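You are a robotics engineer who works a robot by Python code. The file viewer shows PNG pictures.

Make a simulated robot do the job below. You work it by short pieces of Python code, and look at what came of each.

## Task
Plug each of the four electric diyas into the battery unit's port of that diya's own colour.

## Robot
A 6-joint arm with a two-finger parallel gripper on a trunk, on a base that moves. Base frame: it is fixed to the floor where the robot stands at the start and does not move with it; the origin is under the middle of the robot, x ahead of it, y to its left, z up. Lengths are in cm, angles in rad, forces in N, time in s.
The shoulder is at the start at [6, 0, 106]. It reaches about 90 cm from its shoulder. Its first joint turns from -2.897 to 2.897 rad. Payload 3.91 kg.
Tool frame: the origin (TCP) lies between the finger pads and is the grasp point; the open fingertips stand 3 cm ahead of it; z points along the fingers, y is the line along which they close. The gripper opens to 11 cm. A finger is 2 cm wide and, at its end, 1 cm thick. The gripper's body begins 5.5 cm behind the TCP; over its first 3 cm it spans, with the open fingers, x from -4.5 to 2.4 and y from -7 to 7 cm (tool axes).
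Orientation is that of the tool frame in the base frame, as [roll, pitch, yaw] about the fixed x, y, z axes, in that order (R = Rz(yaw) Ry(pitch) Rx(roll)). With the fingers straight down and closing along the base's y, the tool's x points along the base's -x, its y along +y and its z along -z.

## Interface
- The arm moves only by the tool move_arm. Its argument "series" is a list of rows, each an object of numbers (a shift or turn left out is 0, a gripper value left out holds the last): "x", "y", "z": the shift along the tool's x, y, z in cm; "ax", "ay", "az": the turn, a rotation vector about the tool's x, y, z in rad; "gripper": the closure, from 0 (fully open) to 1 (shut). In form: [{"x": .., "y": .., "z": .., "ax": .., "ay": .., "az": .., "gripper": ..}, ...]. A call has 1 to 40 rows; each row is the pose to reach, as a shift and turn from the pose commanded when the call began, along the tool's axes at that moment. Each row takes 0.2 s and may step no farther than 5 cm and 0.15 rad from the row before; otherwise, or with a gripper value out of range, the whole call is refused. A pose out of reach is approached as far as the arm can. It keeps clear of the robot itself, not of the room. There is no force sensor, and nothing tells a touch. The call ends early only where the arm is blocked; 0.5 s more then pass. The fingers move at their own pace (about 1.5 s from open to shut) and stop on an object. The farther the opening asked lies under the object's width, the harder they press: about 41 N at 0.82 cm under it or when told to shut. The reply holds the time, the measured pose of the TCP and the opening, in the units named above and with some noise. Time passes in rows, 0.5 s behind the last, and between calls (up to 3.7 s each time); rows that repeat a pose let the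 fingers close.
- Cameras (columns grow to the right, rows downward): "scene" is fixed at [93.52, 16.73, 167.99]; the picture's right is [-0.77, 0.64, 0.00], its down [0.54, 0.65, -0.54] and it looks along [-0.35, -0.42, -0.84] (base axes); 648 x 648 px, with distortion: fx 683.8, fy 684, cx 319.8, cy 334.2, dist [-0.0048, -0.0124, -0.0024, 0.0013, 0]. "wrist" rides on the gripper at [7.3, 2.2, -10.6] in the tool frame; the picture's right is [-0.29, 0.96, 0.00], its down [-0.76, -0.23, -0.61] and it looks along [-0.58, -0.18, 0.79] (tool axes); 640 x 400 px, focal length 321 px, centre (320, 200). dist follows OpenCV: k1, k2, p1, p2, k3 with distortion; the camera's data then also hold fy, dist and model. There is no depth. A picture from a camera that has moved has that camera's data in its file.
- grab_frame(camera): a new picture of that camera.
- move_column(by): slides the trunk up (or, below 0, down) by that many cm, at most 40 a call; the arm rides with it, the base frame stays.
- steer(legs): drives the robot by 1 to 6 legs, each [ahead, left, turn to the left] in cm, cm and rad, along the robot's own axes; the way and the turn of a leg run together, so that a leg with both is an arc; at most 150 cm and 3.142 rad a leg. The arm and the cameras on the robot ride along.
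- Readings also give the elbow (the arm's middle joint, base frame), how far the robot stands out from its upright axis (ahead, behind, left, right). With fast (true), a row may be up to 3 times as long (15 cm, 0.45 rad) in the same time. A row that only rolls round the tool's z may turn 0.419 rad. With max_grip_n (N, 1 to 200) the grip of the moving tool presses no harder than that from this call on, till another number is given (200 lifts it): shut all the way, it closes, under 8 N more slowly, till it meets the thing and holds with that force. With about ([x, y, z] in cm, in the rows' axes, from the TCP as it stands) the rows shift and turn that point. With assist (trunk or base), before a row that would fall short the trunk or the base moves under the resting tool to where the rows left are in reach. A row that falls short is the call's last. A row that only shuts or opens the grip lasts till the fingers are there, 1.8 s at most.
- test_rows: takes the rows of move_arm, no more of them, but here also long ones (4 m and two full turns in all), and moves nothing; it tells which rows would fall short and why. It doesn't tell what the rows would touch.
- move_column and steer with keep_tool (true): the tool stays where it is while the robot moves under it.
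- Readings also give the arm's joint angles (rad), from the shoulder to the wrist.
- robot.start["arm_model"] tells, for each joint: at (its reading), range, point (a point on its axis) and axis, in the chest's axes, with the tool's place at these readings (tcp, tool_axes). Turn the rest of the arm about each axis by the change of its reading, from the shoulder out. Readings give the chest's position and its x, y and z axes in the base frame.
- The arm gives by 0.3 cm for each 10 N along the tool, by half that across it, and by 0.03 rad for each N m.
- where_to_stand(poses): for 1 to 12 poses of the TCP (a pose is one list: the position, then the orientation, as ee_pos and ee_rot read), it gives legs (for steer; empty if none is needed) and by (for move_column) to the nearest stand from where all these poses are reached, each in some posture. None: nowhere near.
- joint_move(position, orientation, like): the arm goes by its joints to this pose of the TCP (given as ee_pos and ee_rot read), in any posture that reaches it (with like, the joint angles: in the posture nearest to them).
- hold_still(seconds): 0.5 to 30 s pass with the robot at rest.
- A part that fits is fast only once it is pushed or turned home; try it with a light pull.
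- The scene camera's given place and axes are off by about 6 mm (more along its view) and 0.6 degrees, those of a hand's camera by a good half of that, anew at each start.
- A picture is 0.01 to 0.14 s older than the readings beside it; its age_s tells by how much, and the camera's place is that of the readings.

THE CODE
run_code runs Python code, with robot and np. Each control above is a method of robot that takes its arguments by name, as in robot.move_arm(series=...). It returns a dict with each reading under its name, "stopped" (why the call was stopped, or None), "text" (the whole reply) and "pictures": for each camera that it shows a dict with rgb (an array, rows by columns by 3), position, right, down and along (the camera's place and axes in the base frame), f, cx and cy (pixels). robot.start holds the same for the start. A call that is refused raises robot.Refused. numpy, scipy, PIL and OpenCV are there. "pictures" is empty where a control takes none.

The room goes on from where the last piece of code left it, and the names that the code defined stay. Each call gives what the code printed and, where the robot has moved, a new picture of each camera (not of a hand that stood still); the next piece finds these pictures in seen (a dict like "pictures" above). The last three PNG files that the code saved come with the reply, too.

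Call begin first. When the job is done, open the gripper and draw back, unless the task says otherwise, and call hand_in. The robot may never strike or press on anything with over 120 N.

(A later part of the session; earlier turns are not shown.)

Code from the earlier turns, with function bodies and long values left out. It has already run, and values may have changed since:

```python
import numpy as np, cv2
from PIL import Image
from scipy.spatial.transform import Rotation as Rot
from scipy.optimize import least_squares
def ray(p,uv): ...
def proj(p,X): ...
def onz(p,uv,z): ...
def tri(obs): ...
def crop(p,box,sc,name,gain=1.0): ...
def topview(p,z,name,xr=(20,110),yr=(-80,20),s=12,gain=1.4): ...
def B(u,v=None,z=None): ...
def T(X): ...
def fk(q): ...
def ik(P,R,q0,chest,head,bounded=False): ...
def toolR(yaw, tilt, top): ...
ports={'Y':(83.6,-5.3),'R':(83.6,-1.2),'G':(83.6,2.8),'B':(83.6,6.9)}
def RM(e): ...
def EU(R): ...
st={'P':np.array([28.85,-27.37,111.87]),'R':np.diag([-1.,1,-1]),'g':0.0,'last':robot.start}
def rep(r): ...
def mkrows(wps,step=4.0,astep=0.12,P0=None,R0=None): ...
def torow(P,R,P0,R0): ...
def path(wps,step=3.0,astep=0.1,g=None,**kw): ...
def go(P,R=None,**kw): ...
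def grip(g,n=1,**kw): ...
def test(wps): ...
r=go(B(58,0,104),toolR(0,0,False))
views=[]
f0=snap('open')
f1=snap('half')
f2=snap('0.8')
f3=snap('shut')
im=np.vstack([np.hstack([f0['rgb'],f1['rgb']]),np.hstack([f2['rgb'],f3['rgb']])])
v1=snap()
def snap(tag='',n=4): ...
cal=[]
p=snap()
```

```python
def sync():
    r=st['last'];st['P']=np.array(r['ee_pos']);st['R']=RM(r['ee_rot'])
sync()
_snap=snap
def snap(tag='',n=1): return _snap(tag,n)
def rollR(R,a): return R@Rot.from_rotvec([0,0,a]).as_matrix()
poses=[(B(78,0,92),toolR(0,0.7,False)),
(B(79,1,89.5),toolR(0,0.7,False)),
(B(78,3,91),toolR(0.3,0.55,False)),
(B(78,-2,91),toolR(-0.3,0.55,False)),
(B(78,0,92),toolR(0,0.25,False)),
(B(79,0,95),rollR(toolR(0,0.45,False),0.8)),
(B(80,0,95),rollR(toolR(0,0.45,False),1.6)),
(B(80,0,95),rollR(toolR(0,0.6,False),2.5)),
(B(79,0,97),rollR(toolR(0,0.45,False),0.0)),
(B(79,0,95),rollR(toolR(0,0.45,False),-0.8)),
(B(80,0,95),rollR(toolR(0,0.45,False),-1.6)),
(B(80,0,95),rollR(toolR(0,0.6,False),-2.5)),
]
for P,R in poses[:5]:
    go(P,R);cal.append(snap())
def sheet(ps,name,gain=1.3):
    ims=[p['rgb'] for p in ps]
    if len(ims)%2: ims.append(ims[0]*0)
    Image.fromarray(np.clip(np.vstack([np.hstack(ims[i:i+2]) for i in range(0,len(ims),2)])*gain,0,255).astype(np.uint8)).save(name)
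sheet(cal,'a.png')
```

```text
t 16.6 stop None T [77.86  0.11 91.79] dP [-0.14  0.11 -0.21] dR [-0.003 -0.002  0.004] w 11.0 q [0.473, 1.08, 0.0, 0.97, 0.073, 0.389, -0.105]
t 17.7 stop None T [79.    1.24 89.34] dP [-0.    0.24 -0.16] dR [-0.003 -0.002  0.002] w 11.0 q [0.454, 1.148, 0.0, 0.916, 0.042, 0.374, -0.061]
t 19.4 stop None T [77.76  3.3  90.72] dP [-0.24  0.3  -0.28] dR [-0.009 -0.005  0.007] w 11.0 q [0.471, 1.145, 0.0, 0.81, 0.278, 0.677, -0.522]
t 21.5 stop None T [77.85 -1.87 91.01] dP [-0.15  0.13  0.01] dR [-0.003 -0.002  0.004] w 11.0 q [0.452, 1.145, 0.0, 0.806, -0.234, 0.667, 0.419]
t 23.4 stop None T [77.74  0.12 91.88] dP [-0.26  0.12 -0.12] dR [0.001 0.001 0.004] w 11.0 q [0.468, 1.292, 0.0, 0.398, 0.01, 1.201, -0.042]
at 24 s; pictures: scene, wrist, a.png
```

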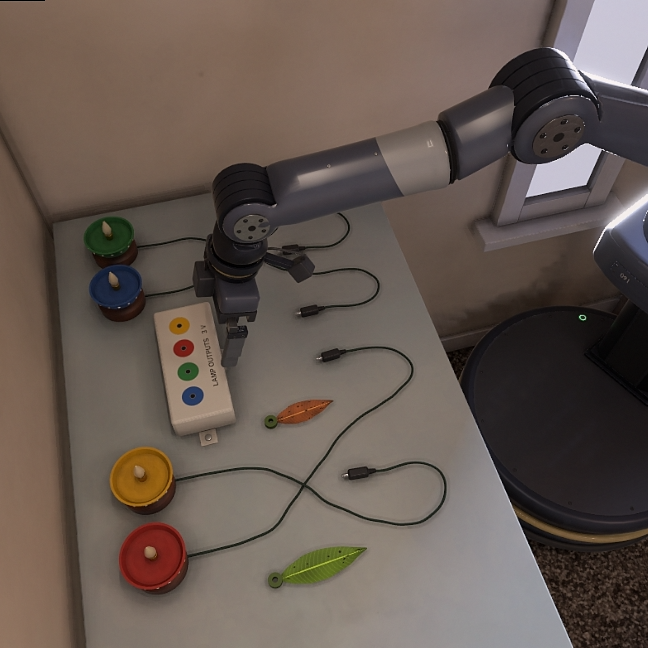

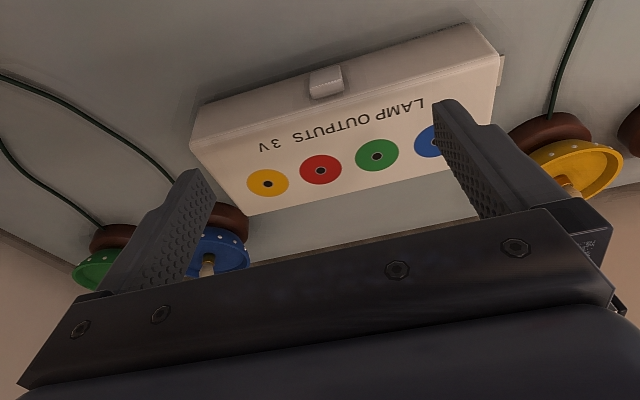

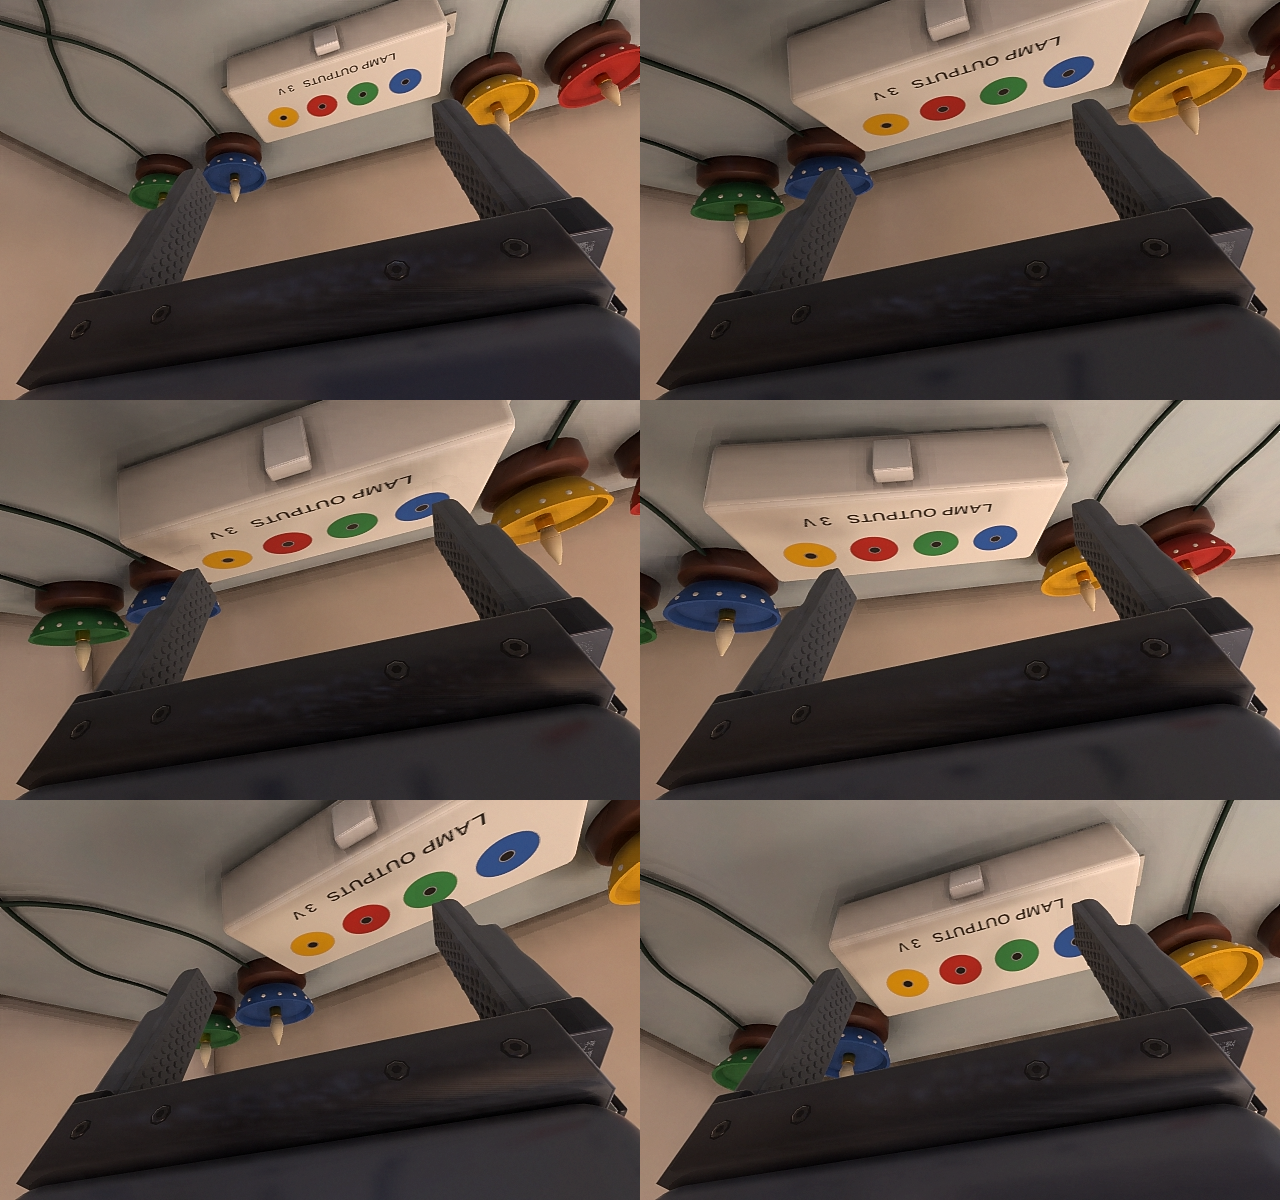

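```python
for P,R in poses[5:]:
    go(P,R);cal.append(snap())
go(B(74,0,98),toolR(0,0.2,False));cal.append(snap())
sheet(cal[6:],'a.png')
```

```text
t 26.0 stop None T [79.04  0.05 94.93] dP [ 0.04  0.05 -0.07] dR [0.001 0.001 0.005] w 11.0 q [0.468, 1.159, 0.0, 0.618, 0.021, 0.913, 0.75]
t 28.5 stop None T [79.98  0.14 94.95] dP [-0.02  0.14 -0.05] dR [-0.002 -0.001  0.   ] w 11.0 q [0.466, 1.197, 0.0, 0.538, 0.017, 0.956, 1.557]
t 31.3 stop None T [79.98  0.1  95.  ] dP [-0.02  0.1   0.  ] dR [ 0.001 -0.003  0.001] w 11.0 q [0.469, 1.121, 0.0, 0.74, 0.038, 0.679, 2.438]
t 37.4 stop None T [78.78  0.1  96.82] dP [-0.22  0.1  -0.18] dR [-0.001 -0.004  0.009] w 11.0 q [0.468, 1.134, 0.0, 0.606, 0.023, 0.946, -0.056]
t 39.9 stop None T [78.89  0.03 94.9 ] dP [-0.11  0.03 -0.1 ] dR [-0.005 -0.003  0.009] w 11.0 q [0.468, 1.154, 0.0, 0.63, 0.019, 0.902, -0.855]
t 42.6 stop None T [79.9   0.06 94.93] dP [-0.1   0.06 -0.07] dR [-0.006  0.     0.002] w 11.0 q [0.466, 1.197, 0.0, 0.543, 0.014, 0.949, -1.644]
t 45.4 stop None T [79.86  0.1  95.02] dP [-0.14  0.1   0.02] dR [-0.004 -0.005  0.004] w 11.0 q [0.469, 1.117, 0.0, 0.752, 0.035, 0.668, -2.566]
t 51.6 stop None T [73.91  0.12 97.91] dP [-0.09  0.12 -0.09] dR [-0.003 -0.006  0.003] w 11.0 q [0.468, 1.101, 0.0, 0.592, 0.005, 1.243, -0.042]
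at 52 s; pictures: scene, wrist, a.png
```

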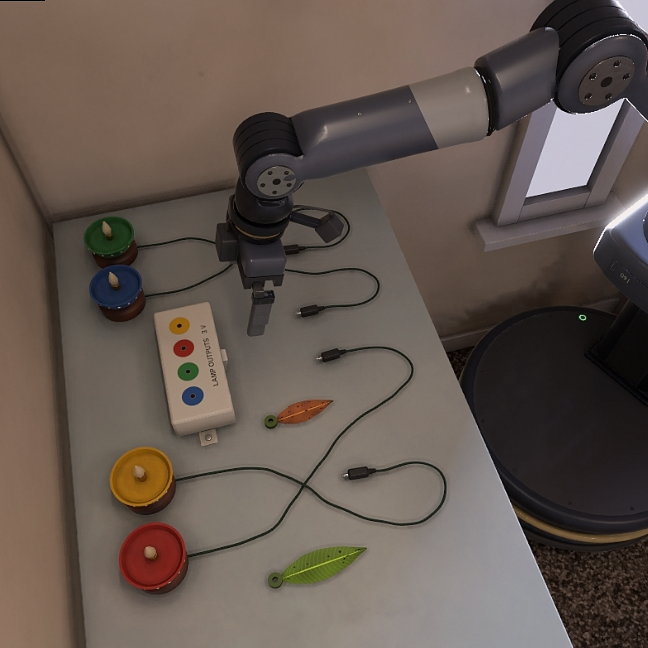

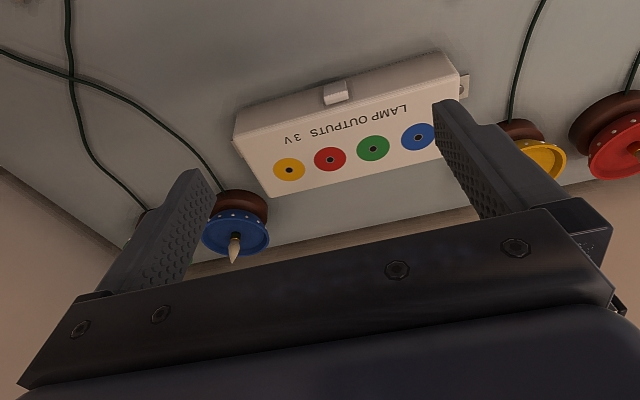

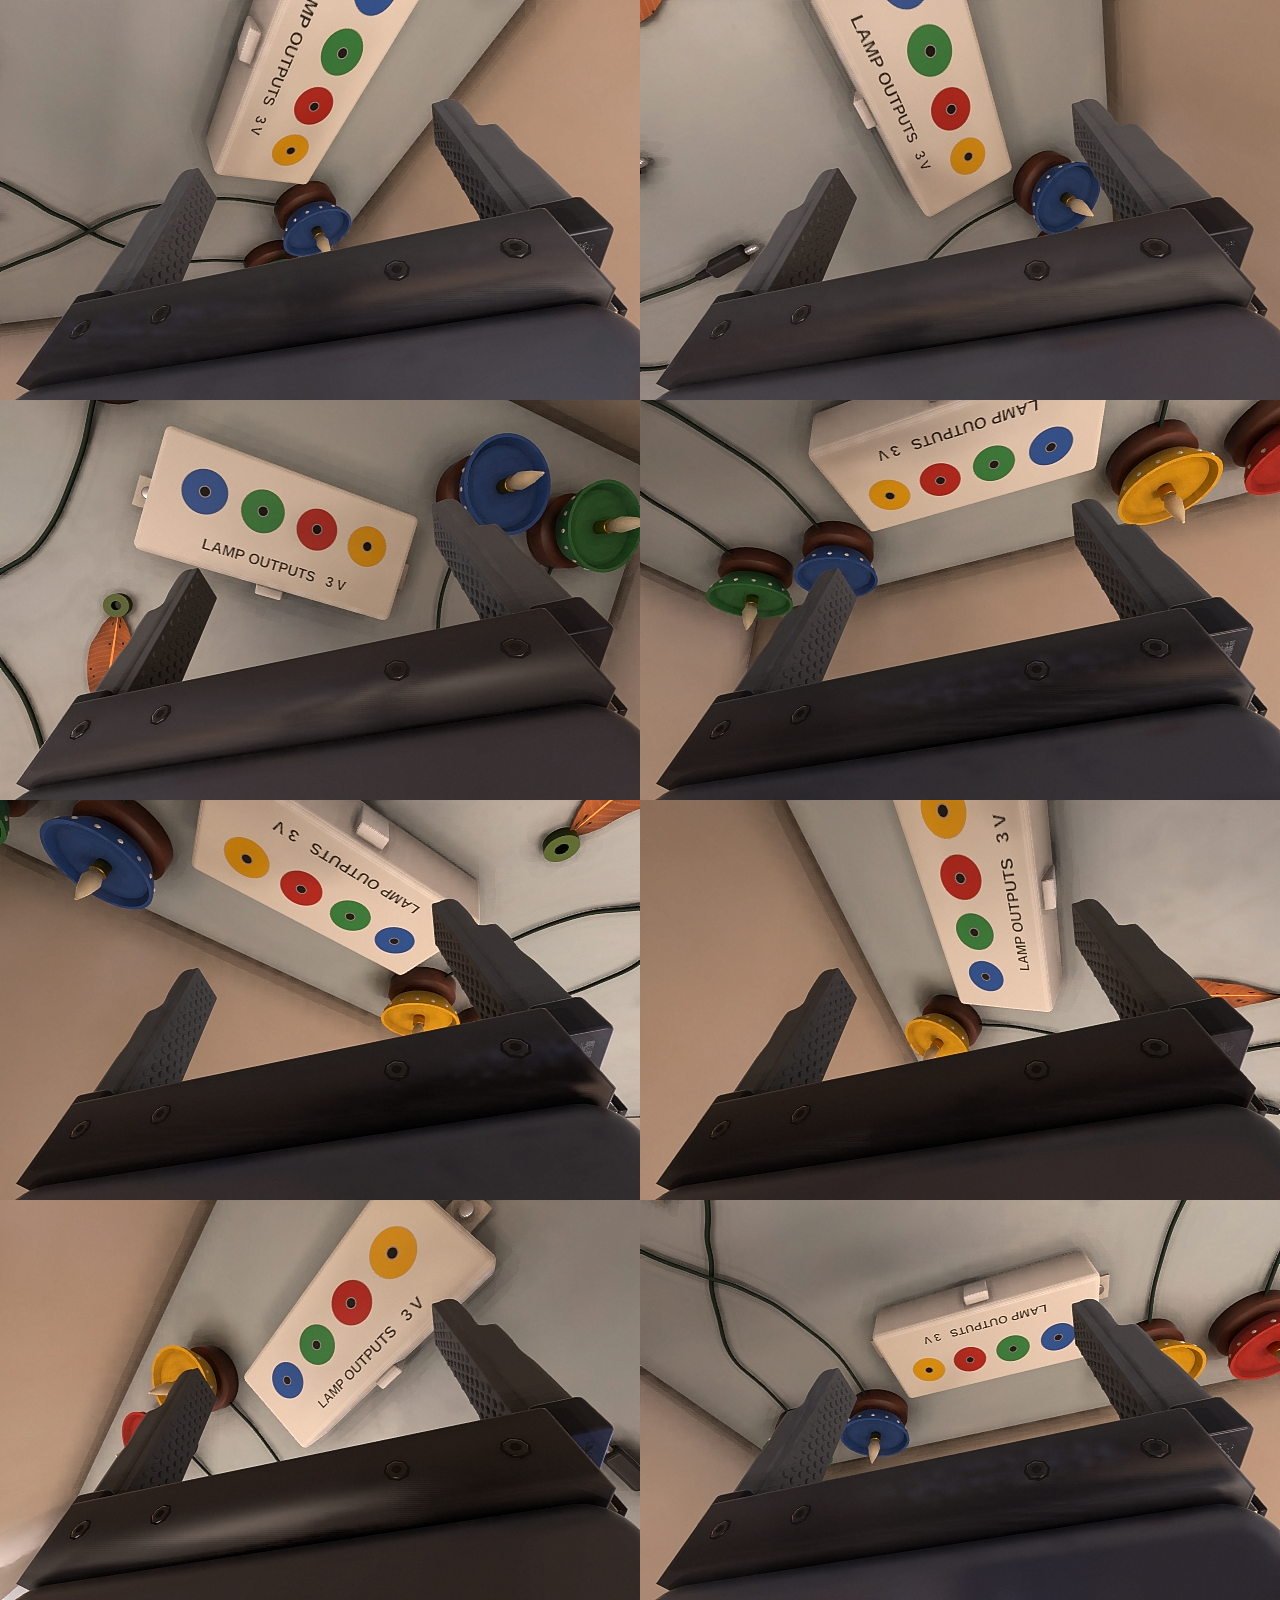

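```python
from scipy.ndimage import map_coordinates, label, binary_fill_holes
def colmask(rgb,k):
    h=cv2.cvtColor(rgb,cv2.COLOR_RGB2HSV).astype(int);H,S_,Vv=h[...,0],h[...,1],h[...,2]
    if k=='Y': return (H>13)&(H<30)&(S_>150)&(Vv>70)
    if k=='R': return ((H<8)|(H>172))&(S_>150)&(Vv>60)
    if k=='G': return (H>45)&(H<85)&(S_>80)&(Vv>40)
    if k=='B': return (H>100)&(H<125)&(S_>90)&(Vv>40)
def sample(rgb,uv):
    uv=np.asarray(uv);return np.stack([map_coordinates(rgb[...,c].astype(float),[uv[...,1],uv[...,0]],order=1,mode='nearest') for c in range(3)],-1)
def diskedges(p,C,r0=1.5,win=0.4,n=72):
    ang=np.arange(n)*2*np.pi/n;rs=np.linspace(r0-win,r0+win,41)
    X=C+np.stack([np.outer(np.cos(ang),rs),np.outer(np.sin(ang),rs),np.zeros((n,41))],-1)
    uv=proj(p,X.reshape(-1,3)).reshape(n,41,2);c=sample(p['rgb'],uv)
    ci=c[:,:4].mean(1);co=c[:,-4:].mean(1);mi=np.median(ci,0);
    bright=co.sum(1);mo=np.median(co[bright>=np.median(bright)],0)
    out=[]
    for i in range(n):
        if uv[i].min()<1 or uv[i,:,0].max()>638 or uv[i,:,1].max()>398: continue
        if np.linalg.norm(ci[i]-mi)>22 or np.linalg.norm(co[i]-mo)>25: continue
        d=co[i]-ci[i];t=(c[i]-ci[i])@d/(d@d)
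        j=np.argmax(t>0.5)
        if j==0: continue
        f=(0.5-t[j-1])/(t[j]-t[j-1]);out.append(uv[i,j-1]+f*(uv[i,j]-uv[i,j-1]))
    return np.array(out)
def onz_many(p,uv,z):
    d=np.outer((uv[:,0]-p['cx'])/p['f'],p['right'])+np.outer((uv[:,1]-p['cy'])/p['f'],p['down'])+p['along']
    return p['position']+d*((z-p['position'][2])/d[:,2])[:,None]
def finddisk(p,k,C):
    uv=proj(p,C)
    if not(5<uv[0]<635 and 5<uv[1]<395): return None
    m=binary_fill_holes(colmask(p['rgb'],k));L,n=label(m);best=None
    for i in range(1,n+1):
        yy,xx=np.nonzero(L==i)
        if len(xx)<120: continue
        d=np.hypot(xx.mean()-uv[0],yy.mean()-uv[1])
        if d<30 and (best is None or d<best[0]): best=(d,xx.mean(),yy.mean())
    if best is None: return None
    c=onz(p,best[1:],C[2]);r=1.5
    for it in range(3):
        e=diskedges(p,c,r)
        if len(e)<30: return None
        X=onz_many(p,e,C[2])
        s=least_squares(lambda x:np.hypot(X[:,0]-x[0],X[:,1]-x[1])-x[2],[c[0],c[1],r],loss='soft_l1',f_scale=0.03)
        c=np.array([s.x[0],s.x[1],C[2]]);r=s.x[2]
    return proj(p,c),c,r,len(e),e
PORT={k:B(*ports[k],83.2) for k in 'YRGB'}
obs=[]
for i,p in enumerate(cal):
    for k in 'YRGB':
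        o=finddisk(p,k,PORT[k])
        if o is not None and o[3]>50: obs.append((i,k,o[0]));print(i,k,o[0],T(o[1]),round(o[2],3),o[3])
```

```text
0 Y [283.036 117.245] [85.677 -5.678 83.2  ] 1.579 72
0 R [321.669 105.812] [85.686 -1.444 83.2  ] 1.57 72
0 G [362.241  93.829] [85.699  2.807 83.2  ] 1.576 72
0 B [404.704  81.289] [85.711  7.055 83.2  ] 1.574 72
1 Y [245.953 124.8  ] [86.442 -5.966 83.2  ] 1.666 72
1 R [302.386 108.589] [86.477 -1.505 83.2  ] 1.663 72
1 G [362.823  91.247] [86.516  2.981 83.2  ] 1.674 72
1 B [427.621  72.637] [86.552  7.487 83.2  ] 1.676 72
2 Y [227.421 159.608] [86.754 -6.496 83.2  ] 1.713 72
2 R [287.306 143.461] [86.788 -1.913 83.2  ] 1.707 72
2 G [351.827 126.05 ] [86.82   2.697 83.2  ] 1.717 72
2 B [421.216 107.318] [86.85   7.312 83.2  ] 1.713 57
3 Y [170.308 155.346] [86.272 -5.947 83.2  ] 1.657 72
3 R [234.152 149.407] [86.3   -1.509 83.2  ] 1.653 72
3 G [295.622 143.714] [86.332  2.949 83.2  ] 1.661 72
3 B [354.768 138.207] [86.36   7.421 83.2  ] 1.659 72
4 Y [312.282 144.187] [85.937 -6.096 83.2  ] 1.652 72
4 R [365.702 119.75 ] [85.97  -1.673 83.2  ] 1.651 72
4 G [429.324  90.627] [86.     2.773 83.2  ] 1.661 65
4 B [506.242  55.363] [86.026  7.235 83.2  ] 1.662 72
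5 Y [267.484 183.276] [85.522 -5.745 83.2  ] 1.617 72
5 R [320.163 169.915] [85.535 -1.417 83.2  ] 1.612 72
5 G [376.345 155.656] [85.546  2.923 83.2  ] 1.619 72
6 Y [290.171 150.207] [84.874 -5.782 83.2  ] 1.593 72
6 R [313.485 106.122] [84.895 -1.531 83.2  ] 1.592 72
6 G [341.803  52.743] [84.923  2.739 83.2  ] 1.6 72
7 Y [327.619 156.084] [84.373 -5.517 83.2  ] 1.586 72
7 R [310.661 108.953] [84.387 -1.29  83.2  ] 1.585 72
7 G [289.756  50.88 ] [84.401  2.952 83.2  ] 1.592 72
8 Y [366.653 146.211] [84.505 -4.944 83.2  ] 1.595 72
8 R [316.602 129.267] [84.507 -0.708 83.2  ] 1.588 72
8 G [262.696 111.009] [84.511  3.541 83.2  ] 1.592 72
8 B [204.632  91.335] [84.514  7.792 83.2  ] 1.59 72
9 Y [249.45   95.234] [85.269 -5.631 83.2  ] 1.594 72
9 R [299.852  79.982] [85.291 -1.371 83.2  ] 1.59 72
9 G [353.389  63.781] [85.313  2.903 83.2  ] 1.596 72
9 B [410.305  46.558] [85.335  7.187 83.2  ] 1.596 72
10 Y [246.392  58.334] [85.784 -5.375 83.2  ] 1.628 72
10 R [300.735  88.645] [85.803 -1.035 83.2  ] 1.619 55
10 G [349.623 115.897] [85.82   3.319 83.2  ] 1.625 72
10 B [393.766 140.471] [85.834  7.676 83.2  ] 1.621 72
11 R [319.98  77.72] [85.381 -0.576 83.2  ] 1.608 72
11 G [333.959 131.795] [85.406  3.73  83.2  ] 1.61 72
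11 B [345.423 176.068] [85.428  8.034 83.2  ] 1.604 72
12 Y [391.911  52.674] [85.041 -4.575 83.2  ] 1.614 72
12 R [350.745 102.548] [85.058 -0.297 83.2  ] 1.601 72
12 G [316.217 144.412] [85.072  3.991 83.2  ] 1.604 72
12 B [286.852 179.935] [85.092  8.281 83.2  ] 1.599 72
13 Y [288.61  169.492] [85.334 -5.687 83.2  ] 1.574 72
13 R [329.486 159.111] [85.354 -1.461 83.2  ] 1.57 72
13 G [372.456 148.239] [85.379  2.777 83.2  ] 1.577 72
13 B [417.5   136.811] [85.4    7.014 83.2  ] 1.573 55
at 52 s; pictures: none, as the robot has not moved
```

```python
CP0=np.array([7.3,2.2,-10.6])
al=np.array([-0.5812,-0.1766,0.7944]);ri=np.array([-0.2918,0.9564,0.0]);al/=np.linalg.norm(al);ri-=al*(ri@al);ri/=np.linalg.norm(ri)
CR0=np.stack([ri,np.cross(al,ri),al],1)
print(np.mean([p['R'].T@(p['position']-p['P']) for p in cal],0),np.std([p['R'].T@(p['position']-p['P']) for p in cal],0))
CAM={'p':CP0.copy(),'R':CR0.copy(),'f':320.9,'cx':319.5,'cy':199.5}
def camof(P,R,c=None,rgb=None):
    c=c or CAM;Rc=R@c['R']
    return dict(position=P+R@c['p'],right=Rc[:,0],down=Rc[:,1],along=Rc[:,2],f=c['f'],cx=c['cx'],cy=c['cy'],rgb=rgb)
def toolfromcam(p):
    Rc=np.stack([p['right'],p['down'],p['along']],1);Rc=Rot.from_matrix(Rc).as_matrix();R=Rc@CR0.T
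    return p['position']-R@CP0,R
def bundle(src,sp=0.04,sr=0.002):
    N=len(cal)
    base=[(p['P'],p['R']) if src=='ee' else toolfromcam(p) for p in cal]
    def unpack(x):
        c=dict(CAM);c['p']=CP0+x[:3];c['R']=Rot.from_rotvec(x[3:6]).as_matrix()@CR0
        pts={k:x[6+3*i:9+3*i] for i,k in enumerate('YRGB')}
        return c,pts,x[18:].reshape(N,6)
    def f(x):
        c,pts,d=unpack(x);res=[]
        cams=[camof(P+d[i,:3],Rot.from_rotvec(d[i,3:]).as_matrix()@R,c) for i,(P,R) in enumerate(base)]
        for i,k,uv in obs: res+=list((proj(cams[i],pts[k])-uv)/0.1)
        return np.r_[res,(d[:,:3]/sp).ravel(),(d[:,3:]/sr).ravel(),x[:3]/0.3,x[3:6]/0.006]
    x0=np.r_[np.zeros(6),np.concatenate([PORT[k] for k in 'YRGB']),np.zeros(6*N)]
    s=least_squares(f,x0);c,pts,d=unpack(s.x)
    sd=np.sqrt(np.diag(np.linalg.inv(s.jac.T@s.jac)))
    print(src,'cost',s.cost,'dcam',s.x[:6].round(4),'sd',sd[:9].round(4),'pixrms',0.1*np.std(s.fun[:2*len(obs)]),'d',d.std(0))
    for k in pts: print(k,T(pts[k]))
    return c,pts,d
ce,pe,de=bundle('ee');cc,pc,dc=bundle('cam',0.08,0.003)
print(de)
```

```text
[  7.235   2.179 -10.531] [0.087 0.068 0.079]
ee cost 34.78047170415231 dcam [-0.069  0.243  0.041  0.    -0.002 -0.003] sd [0.054 0.046 0.092 0.002 0.002 0.003 0.044 0.035 0.085] pixrms 0.02691742599265753 d [0.037 0.047 0.043 0.001 0.001 0.001]
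Y [84.305 -4.904 84.511]
R [84.305 -0.889 84.518]
G [84.305  3.135 84.527]
B [84.31   7.161 84.529]
cam cost 7.177255376292719 dcam [-0.1    0.25   0.058  0.001 -0.    -0.004] sd [0.079 0.062 0.15  0.002 0.003 0.004 0.075 0.062 0.149] pixrms 0.011877497211031544 d [0.036 0.036 0.042 0.001 0.    0.001]
Y [84.307 -4.869 84.573]
R [84.302 -0.882 84.575]
G [84.299  3.114 84.575]
B [84.297  7.112 84.573]
[[ 0.004  0.04  -0.048  0.002  0.002  0.002]
 [-0.012 -0.051  0.044 -0.001 -0.    -0.001]
 [-0.065 -0.06  -0.063 -0.001  0.002 -0.   ]
 [-0.022 -0.064  0.089 -0.002 -0.001 -0.001]
 [ 0.039 -0.041 -0.063  0.     0.    -0.002]
 [ 0.03  -0.017  0.012 -0.    -0.001 -0.   ]
 [-0.043  0.089  0.004  0.002  0.001 -0.   ]
 [ 0.019 -0.003  0.038 -0.001 -0.001 -0.   ]
 [ 0.041 -0.041 -0.043 -0.001 -0.001  0.   ]
 [ 0.073  0.     0.048 -0.001 -0.003  0.   ]
 [-0.015  0.047  0.004  0.002 -0.    -0.   ]
 [-0.002  0.051 -0.012  0.001  0.    -0.   ]
 [ 0.002  0.007 -0.01  -0.     0.     0.002]
 [-0.048  0.043  0.001  0.001  0.002  0.001]]
at 52 s; pictures: none, as the robot has not moved
```

```python
cc,pc,dc=bundle('cam',0.04,0.001)
CAM.update(cc);PORT=pc
def cam(p):
    P,R=toolfromcam(p);c=camof(P,R,rgb=p['rgb']);c['P']=P;c['R']=R;return c
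def tcam(p): return camof(np.zeros(3),np.eye(3),rgb=p['rgb'])
def zoom(p,center,half=40,sc=10,gain=1.5,lines=(),pts=(),gamma=1.0):
    x0=int(round(center[0]))-half;y0=int(round(center[1]))-half
    M=np.array([[sc,0,-x0*sc+(sc-1)/2],[0,sc,-y0*sc+(sc-1)/2]],float)
    im=cv2.warpAffine(p['rgb'].astype(np.float32),M,(2*half*sc,2*half*sc),flags=cv2.INTER_CUBIC)
    im=np.clip(255*(np.clip(im*gain,0,None)/255)**gamma,0,255).astype(np.uint8).copy()
    tf=lambda uv:tuple(int(round(a*16)) for a in M@np.r_[uv,1])
    for L,col in lines:
        uv=proj(p,np.array(L))
        for a,b in zip(uv[:-1],uv[1:]): cv2.line(im,tf(a),tf(b),col,1,cv2.LINE_AA,4)
    for X,col in pts: cv2.circle(im,tf(proj(p,X)),48,col,1,cv2.LINE_AA,4)
    for x in range((x0//10+1)*10,x0+2*half,10):
        a=int((x-x0)*sc+(sc-1)/2);cv2.line(im,(a,0),(a,8),(255,255,0));cv2.putText(im,str(x),(a-14,22),0,0.4,(255,255,0))
    for y in range((y0//10+1)*10,y0+2*half,10):
        a=int((y-y0)*sc+(sc-1)/2);cv2.line(im,(0,a),(8,a),(255,255,0));cv2.putText(im,str(y),(10,a+4),0,0.4,(255,255,0))
    return im
def save(ims,name,cols=2):
    ims=list(ims)
    while len(ims)%cols: ims.append(ims[0]*0)
    Image.fromarray(np.vstack([np.hstack(ims[i:i+cols]) for i in range(0,len(ims),cols)])).save(name)
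def fingerlines(w):
    return [([[1,s*w/2,0],[1,s*w/2,3],[-1,s*w/2,3],[-1,s*w/2,0]],(0,255,0)) for s in(-1,1)]
ims=[]
for p,s in [(f0,-1),(f0,1),(f1,-1),(f1,1),(f2,0),(f3,0)]:
    c=tcam(p);ims.append(zoom(c,proj(c,[0,s*p['w']/2,2.5]),40,6,1.8,fingerlines(p['w'])))
save(ims,'a.png',3)
```

```text
cam cost 25.249778611604466 dcam [-0.102  0.218  0.055 -0.    -0.    -0.005] sd [0.048 0.041 0.083 0.002 0.002 0.003 0.04  0.032 0.079] pixrms 0.02679262950540319 d [0.037 0.037 0.038 0.    0.    0.   ]
Y [84.322 -4.871 84.562]
R [84.309 -0.882 84.564]
G [84.301  3.116 84.562]
B [84.294  7.116 84.558]
at 52 s; pictures: a.png
```

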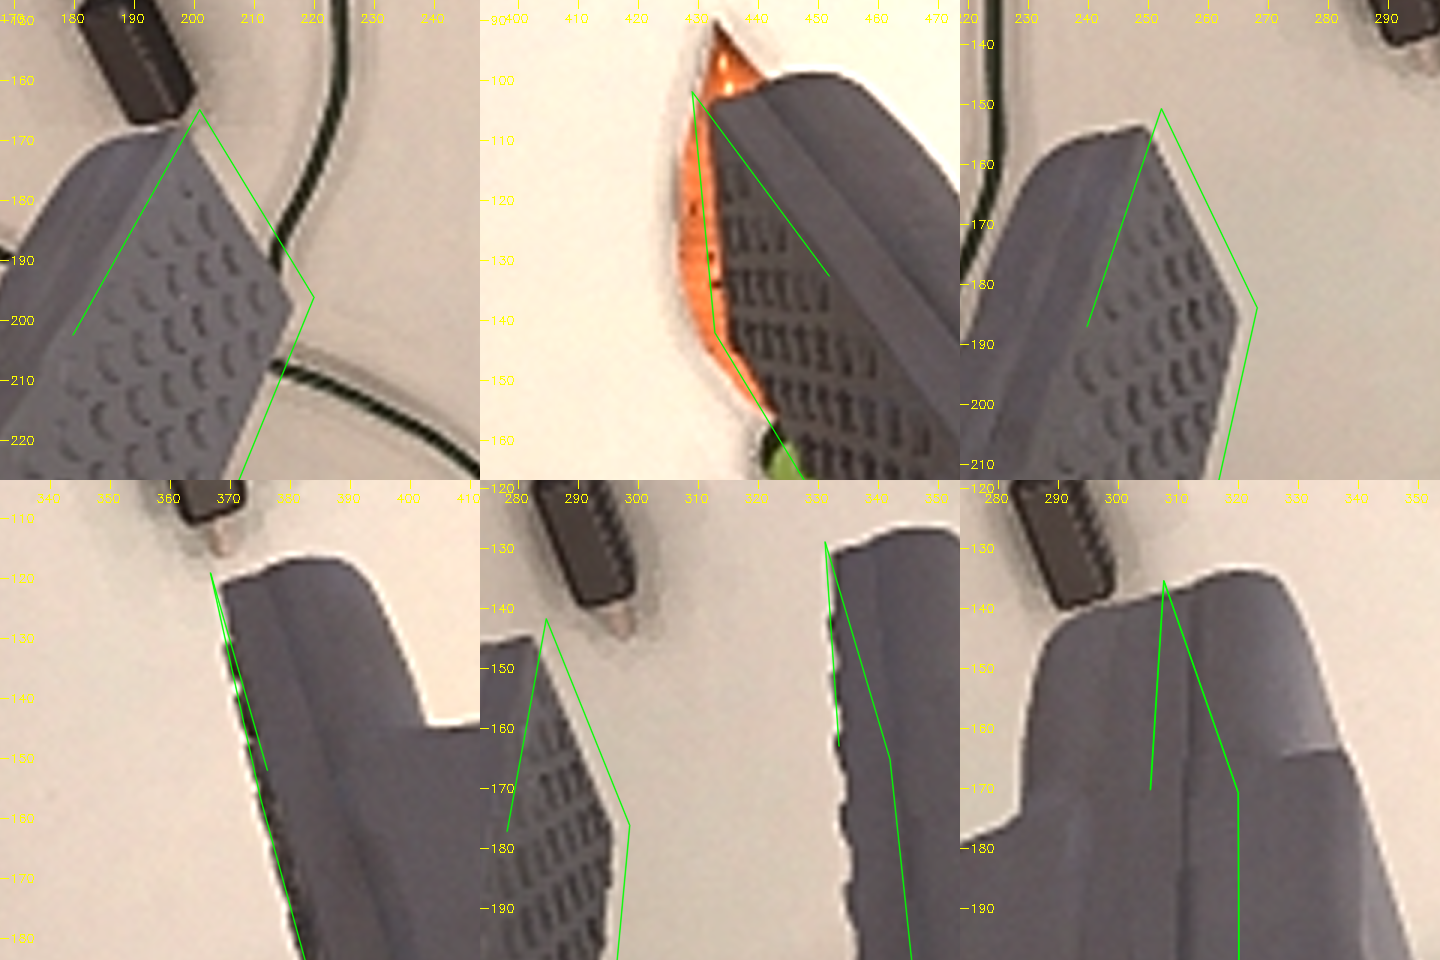

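```python
go(B(71,-17,92),toolR(-0.2,0.1,False));x1=snap()
go(B(71,0,96),toolR(0,0.1,False))
go(B(69,21,90),toolR(0.25,0.1,False));x2=snap()
c1,c2=cam(x1),cam(x2)
crop(x1,(0,0,640,300),2,'a.png',1.3)
save([zoom(c1,proj(c1,B(72,-19.7,80.7)),50,7,2.0),zoom(c2,proj(c2,B(72.3,22.3,80.7)),50,7,2.0)],'b.png')
```

```text
t 54.3 stop None T [ 70.94 -16.98  92.04] dP [-0.06  0.02  0.04] dR [-0.001 -0.004  0.   ] w 11.0 q [0.723, 1.236, 0.0, 0.497, 0.009, 1.304, -0.096]
t 56.6 stop None T [70.84  0.13 95.87] dP [-0.16  0.13 -0.13] dR [-0.005 -0.003  0.003] w 11.0 q [0.466, 1.084, 0.0, 0.679, -0.002, 1.274, -0.038]
t 58.8 stop None T [68.92 21.37 89.8 ] dP [-0.08  0.37 -0.2 ] dR [-0.008 -0.008  0.004] w 11.0 q [0.14, 1.178, 0.0, 0.679, -0.014, 1.18, 0.04]
at 59 s; pictures: scene, wrist, a.png, b.png
```

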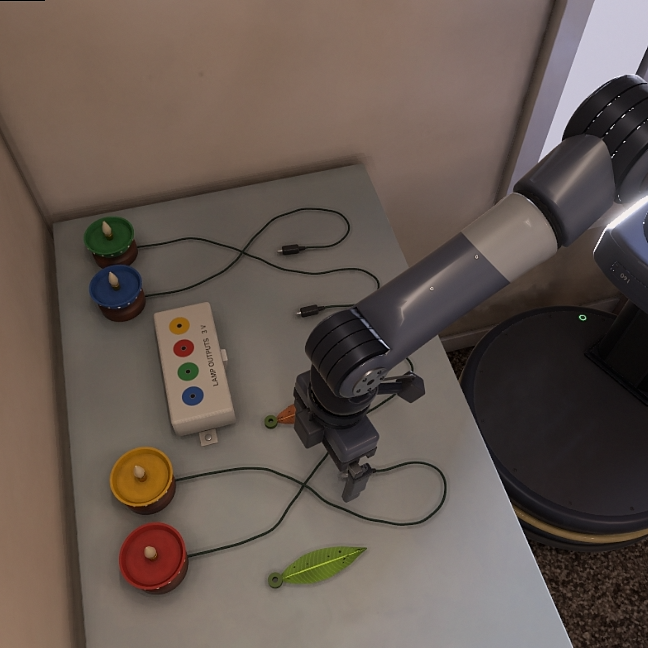

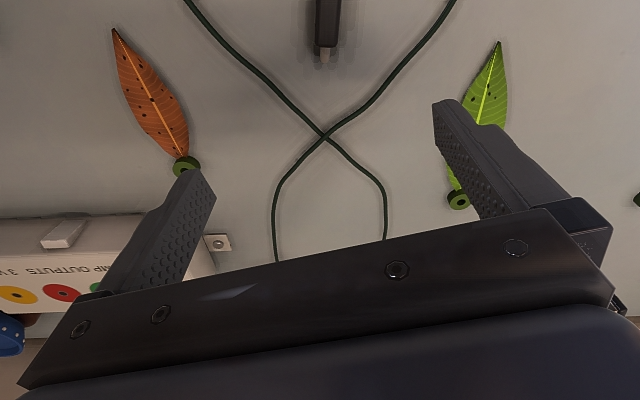

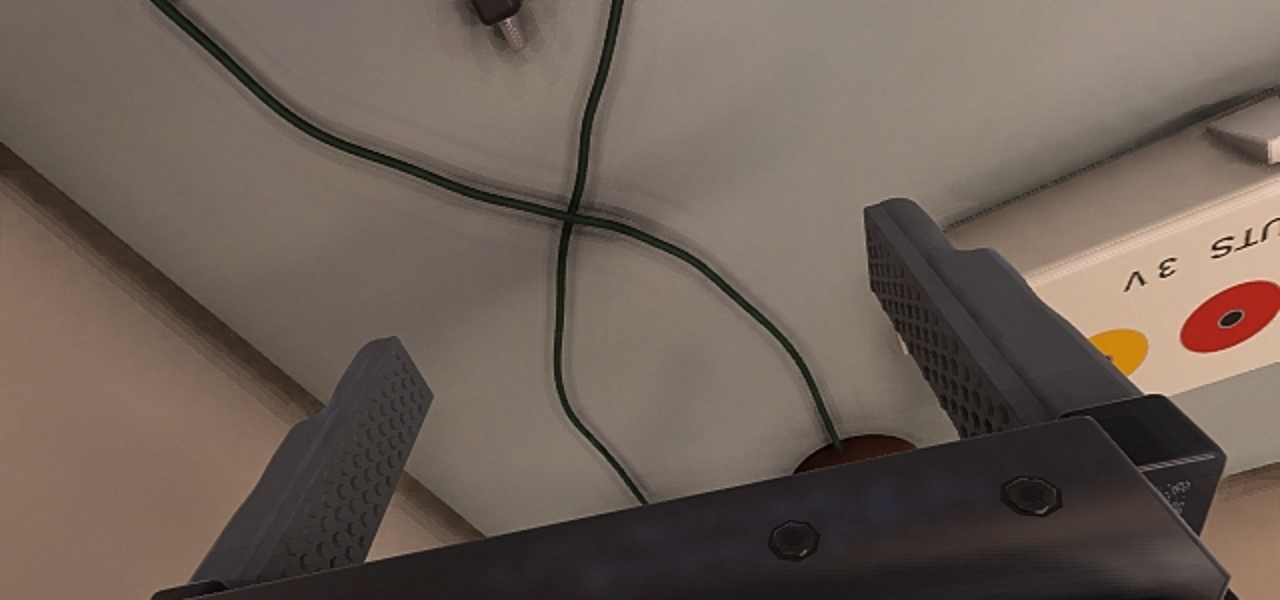

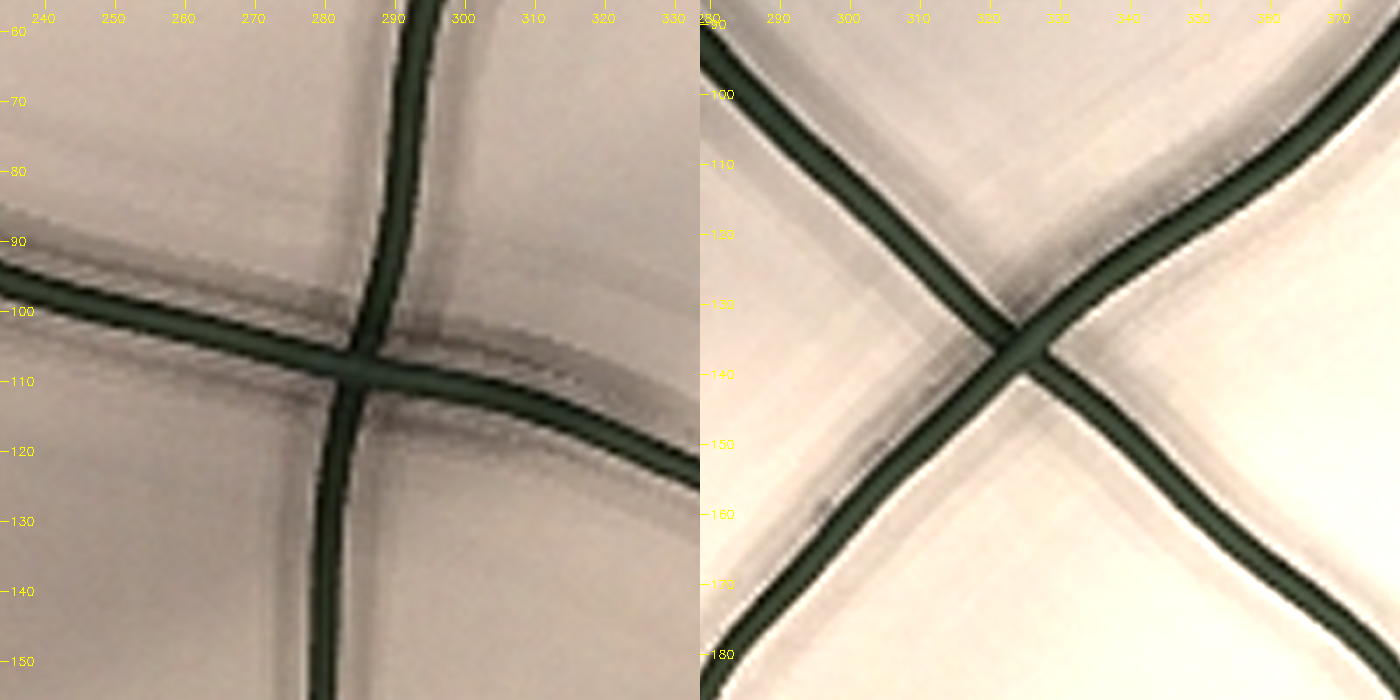

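```python
pv=[]
for P,R in [(B(62,4,89),toolR(0,0.0,False)),(B(63,4,88),rollR(toolR(0,0.0,False),1.57)),(B(63,4,88),rollR(toolR(0,0.0,False),2.8)),(B(63,4,89),toolR(0,0.0,False)),(B(63,4,88),rollR(toolR(0,0.0,False),-1.57))]:
    go(P,R,astep=0.14);pv.append(cam(snap()))
save([zoom(c,proj(c,B(63.3,4.2,81)),50,5,2.0,gamma=0.8) for c in pv],'a.png',3)
sheet(pv,'b.png')
```

```text
t 61.1 stop None T [61.89  4.26 88.87] dP [-0.11  0.26 -0.13] dR [-0.001 -0.004  0.008] w 11.0 q [0.401, 0.983, 0.0, 1.107, -0.002, 1.047, 0.023]
t 64.5 stop None T [62.83  4.19 87.89] dP [-0.17  0.19 -0.11] dR [-0.004  0.002  0.004] w 11.0 q [0.401, 1.023, 0.0, 1.059, -0.003, 1.059, 1.597]
t 67.2 stop None T [62.81  4.16 87.93] dP [-0.19  0.16 -0.07] dR [-0.003  0.     0.004] w 11.0 q [0.401, 1.021, 0.0, 1.063, -0.005, 1.058, 2.829]
t 71.7 stop None T [62.97  4.09 88.87] dP [-0.03  0.09 -0.03] dR [-0.001  0.001  0.009] w 11.0 q [0.403, 1.007, 0.0, 1.058, -0.002, 1.075, 0.3]
t 72.5 stop None T [62.8   4.09 88.99] dP [-0.2   0.09 -0.01] dR [-0.003 -0.007  0.006] w 11.0 q [0.403, 1.002, 0.0, 1.065, -0.002, 1.066, 0.021]
t 75.8 stop None T [62.83  4.08 87.93] dP [-0.17  0.08 -0.07] dR [ 0.    -0.002  0.007] w 11.0 q [0.403, 1.019, 0.0, 1.065, 0.0, 1.054, -1.548]
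at 76 s; pictures: scene, wrist, a.png, b.png
```

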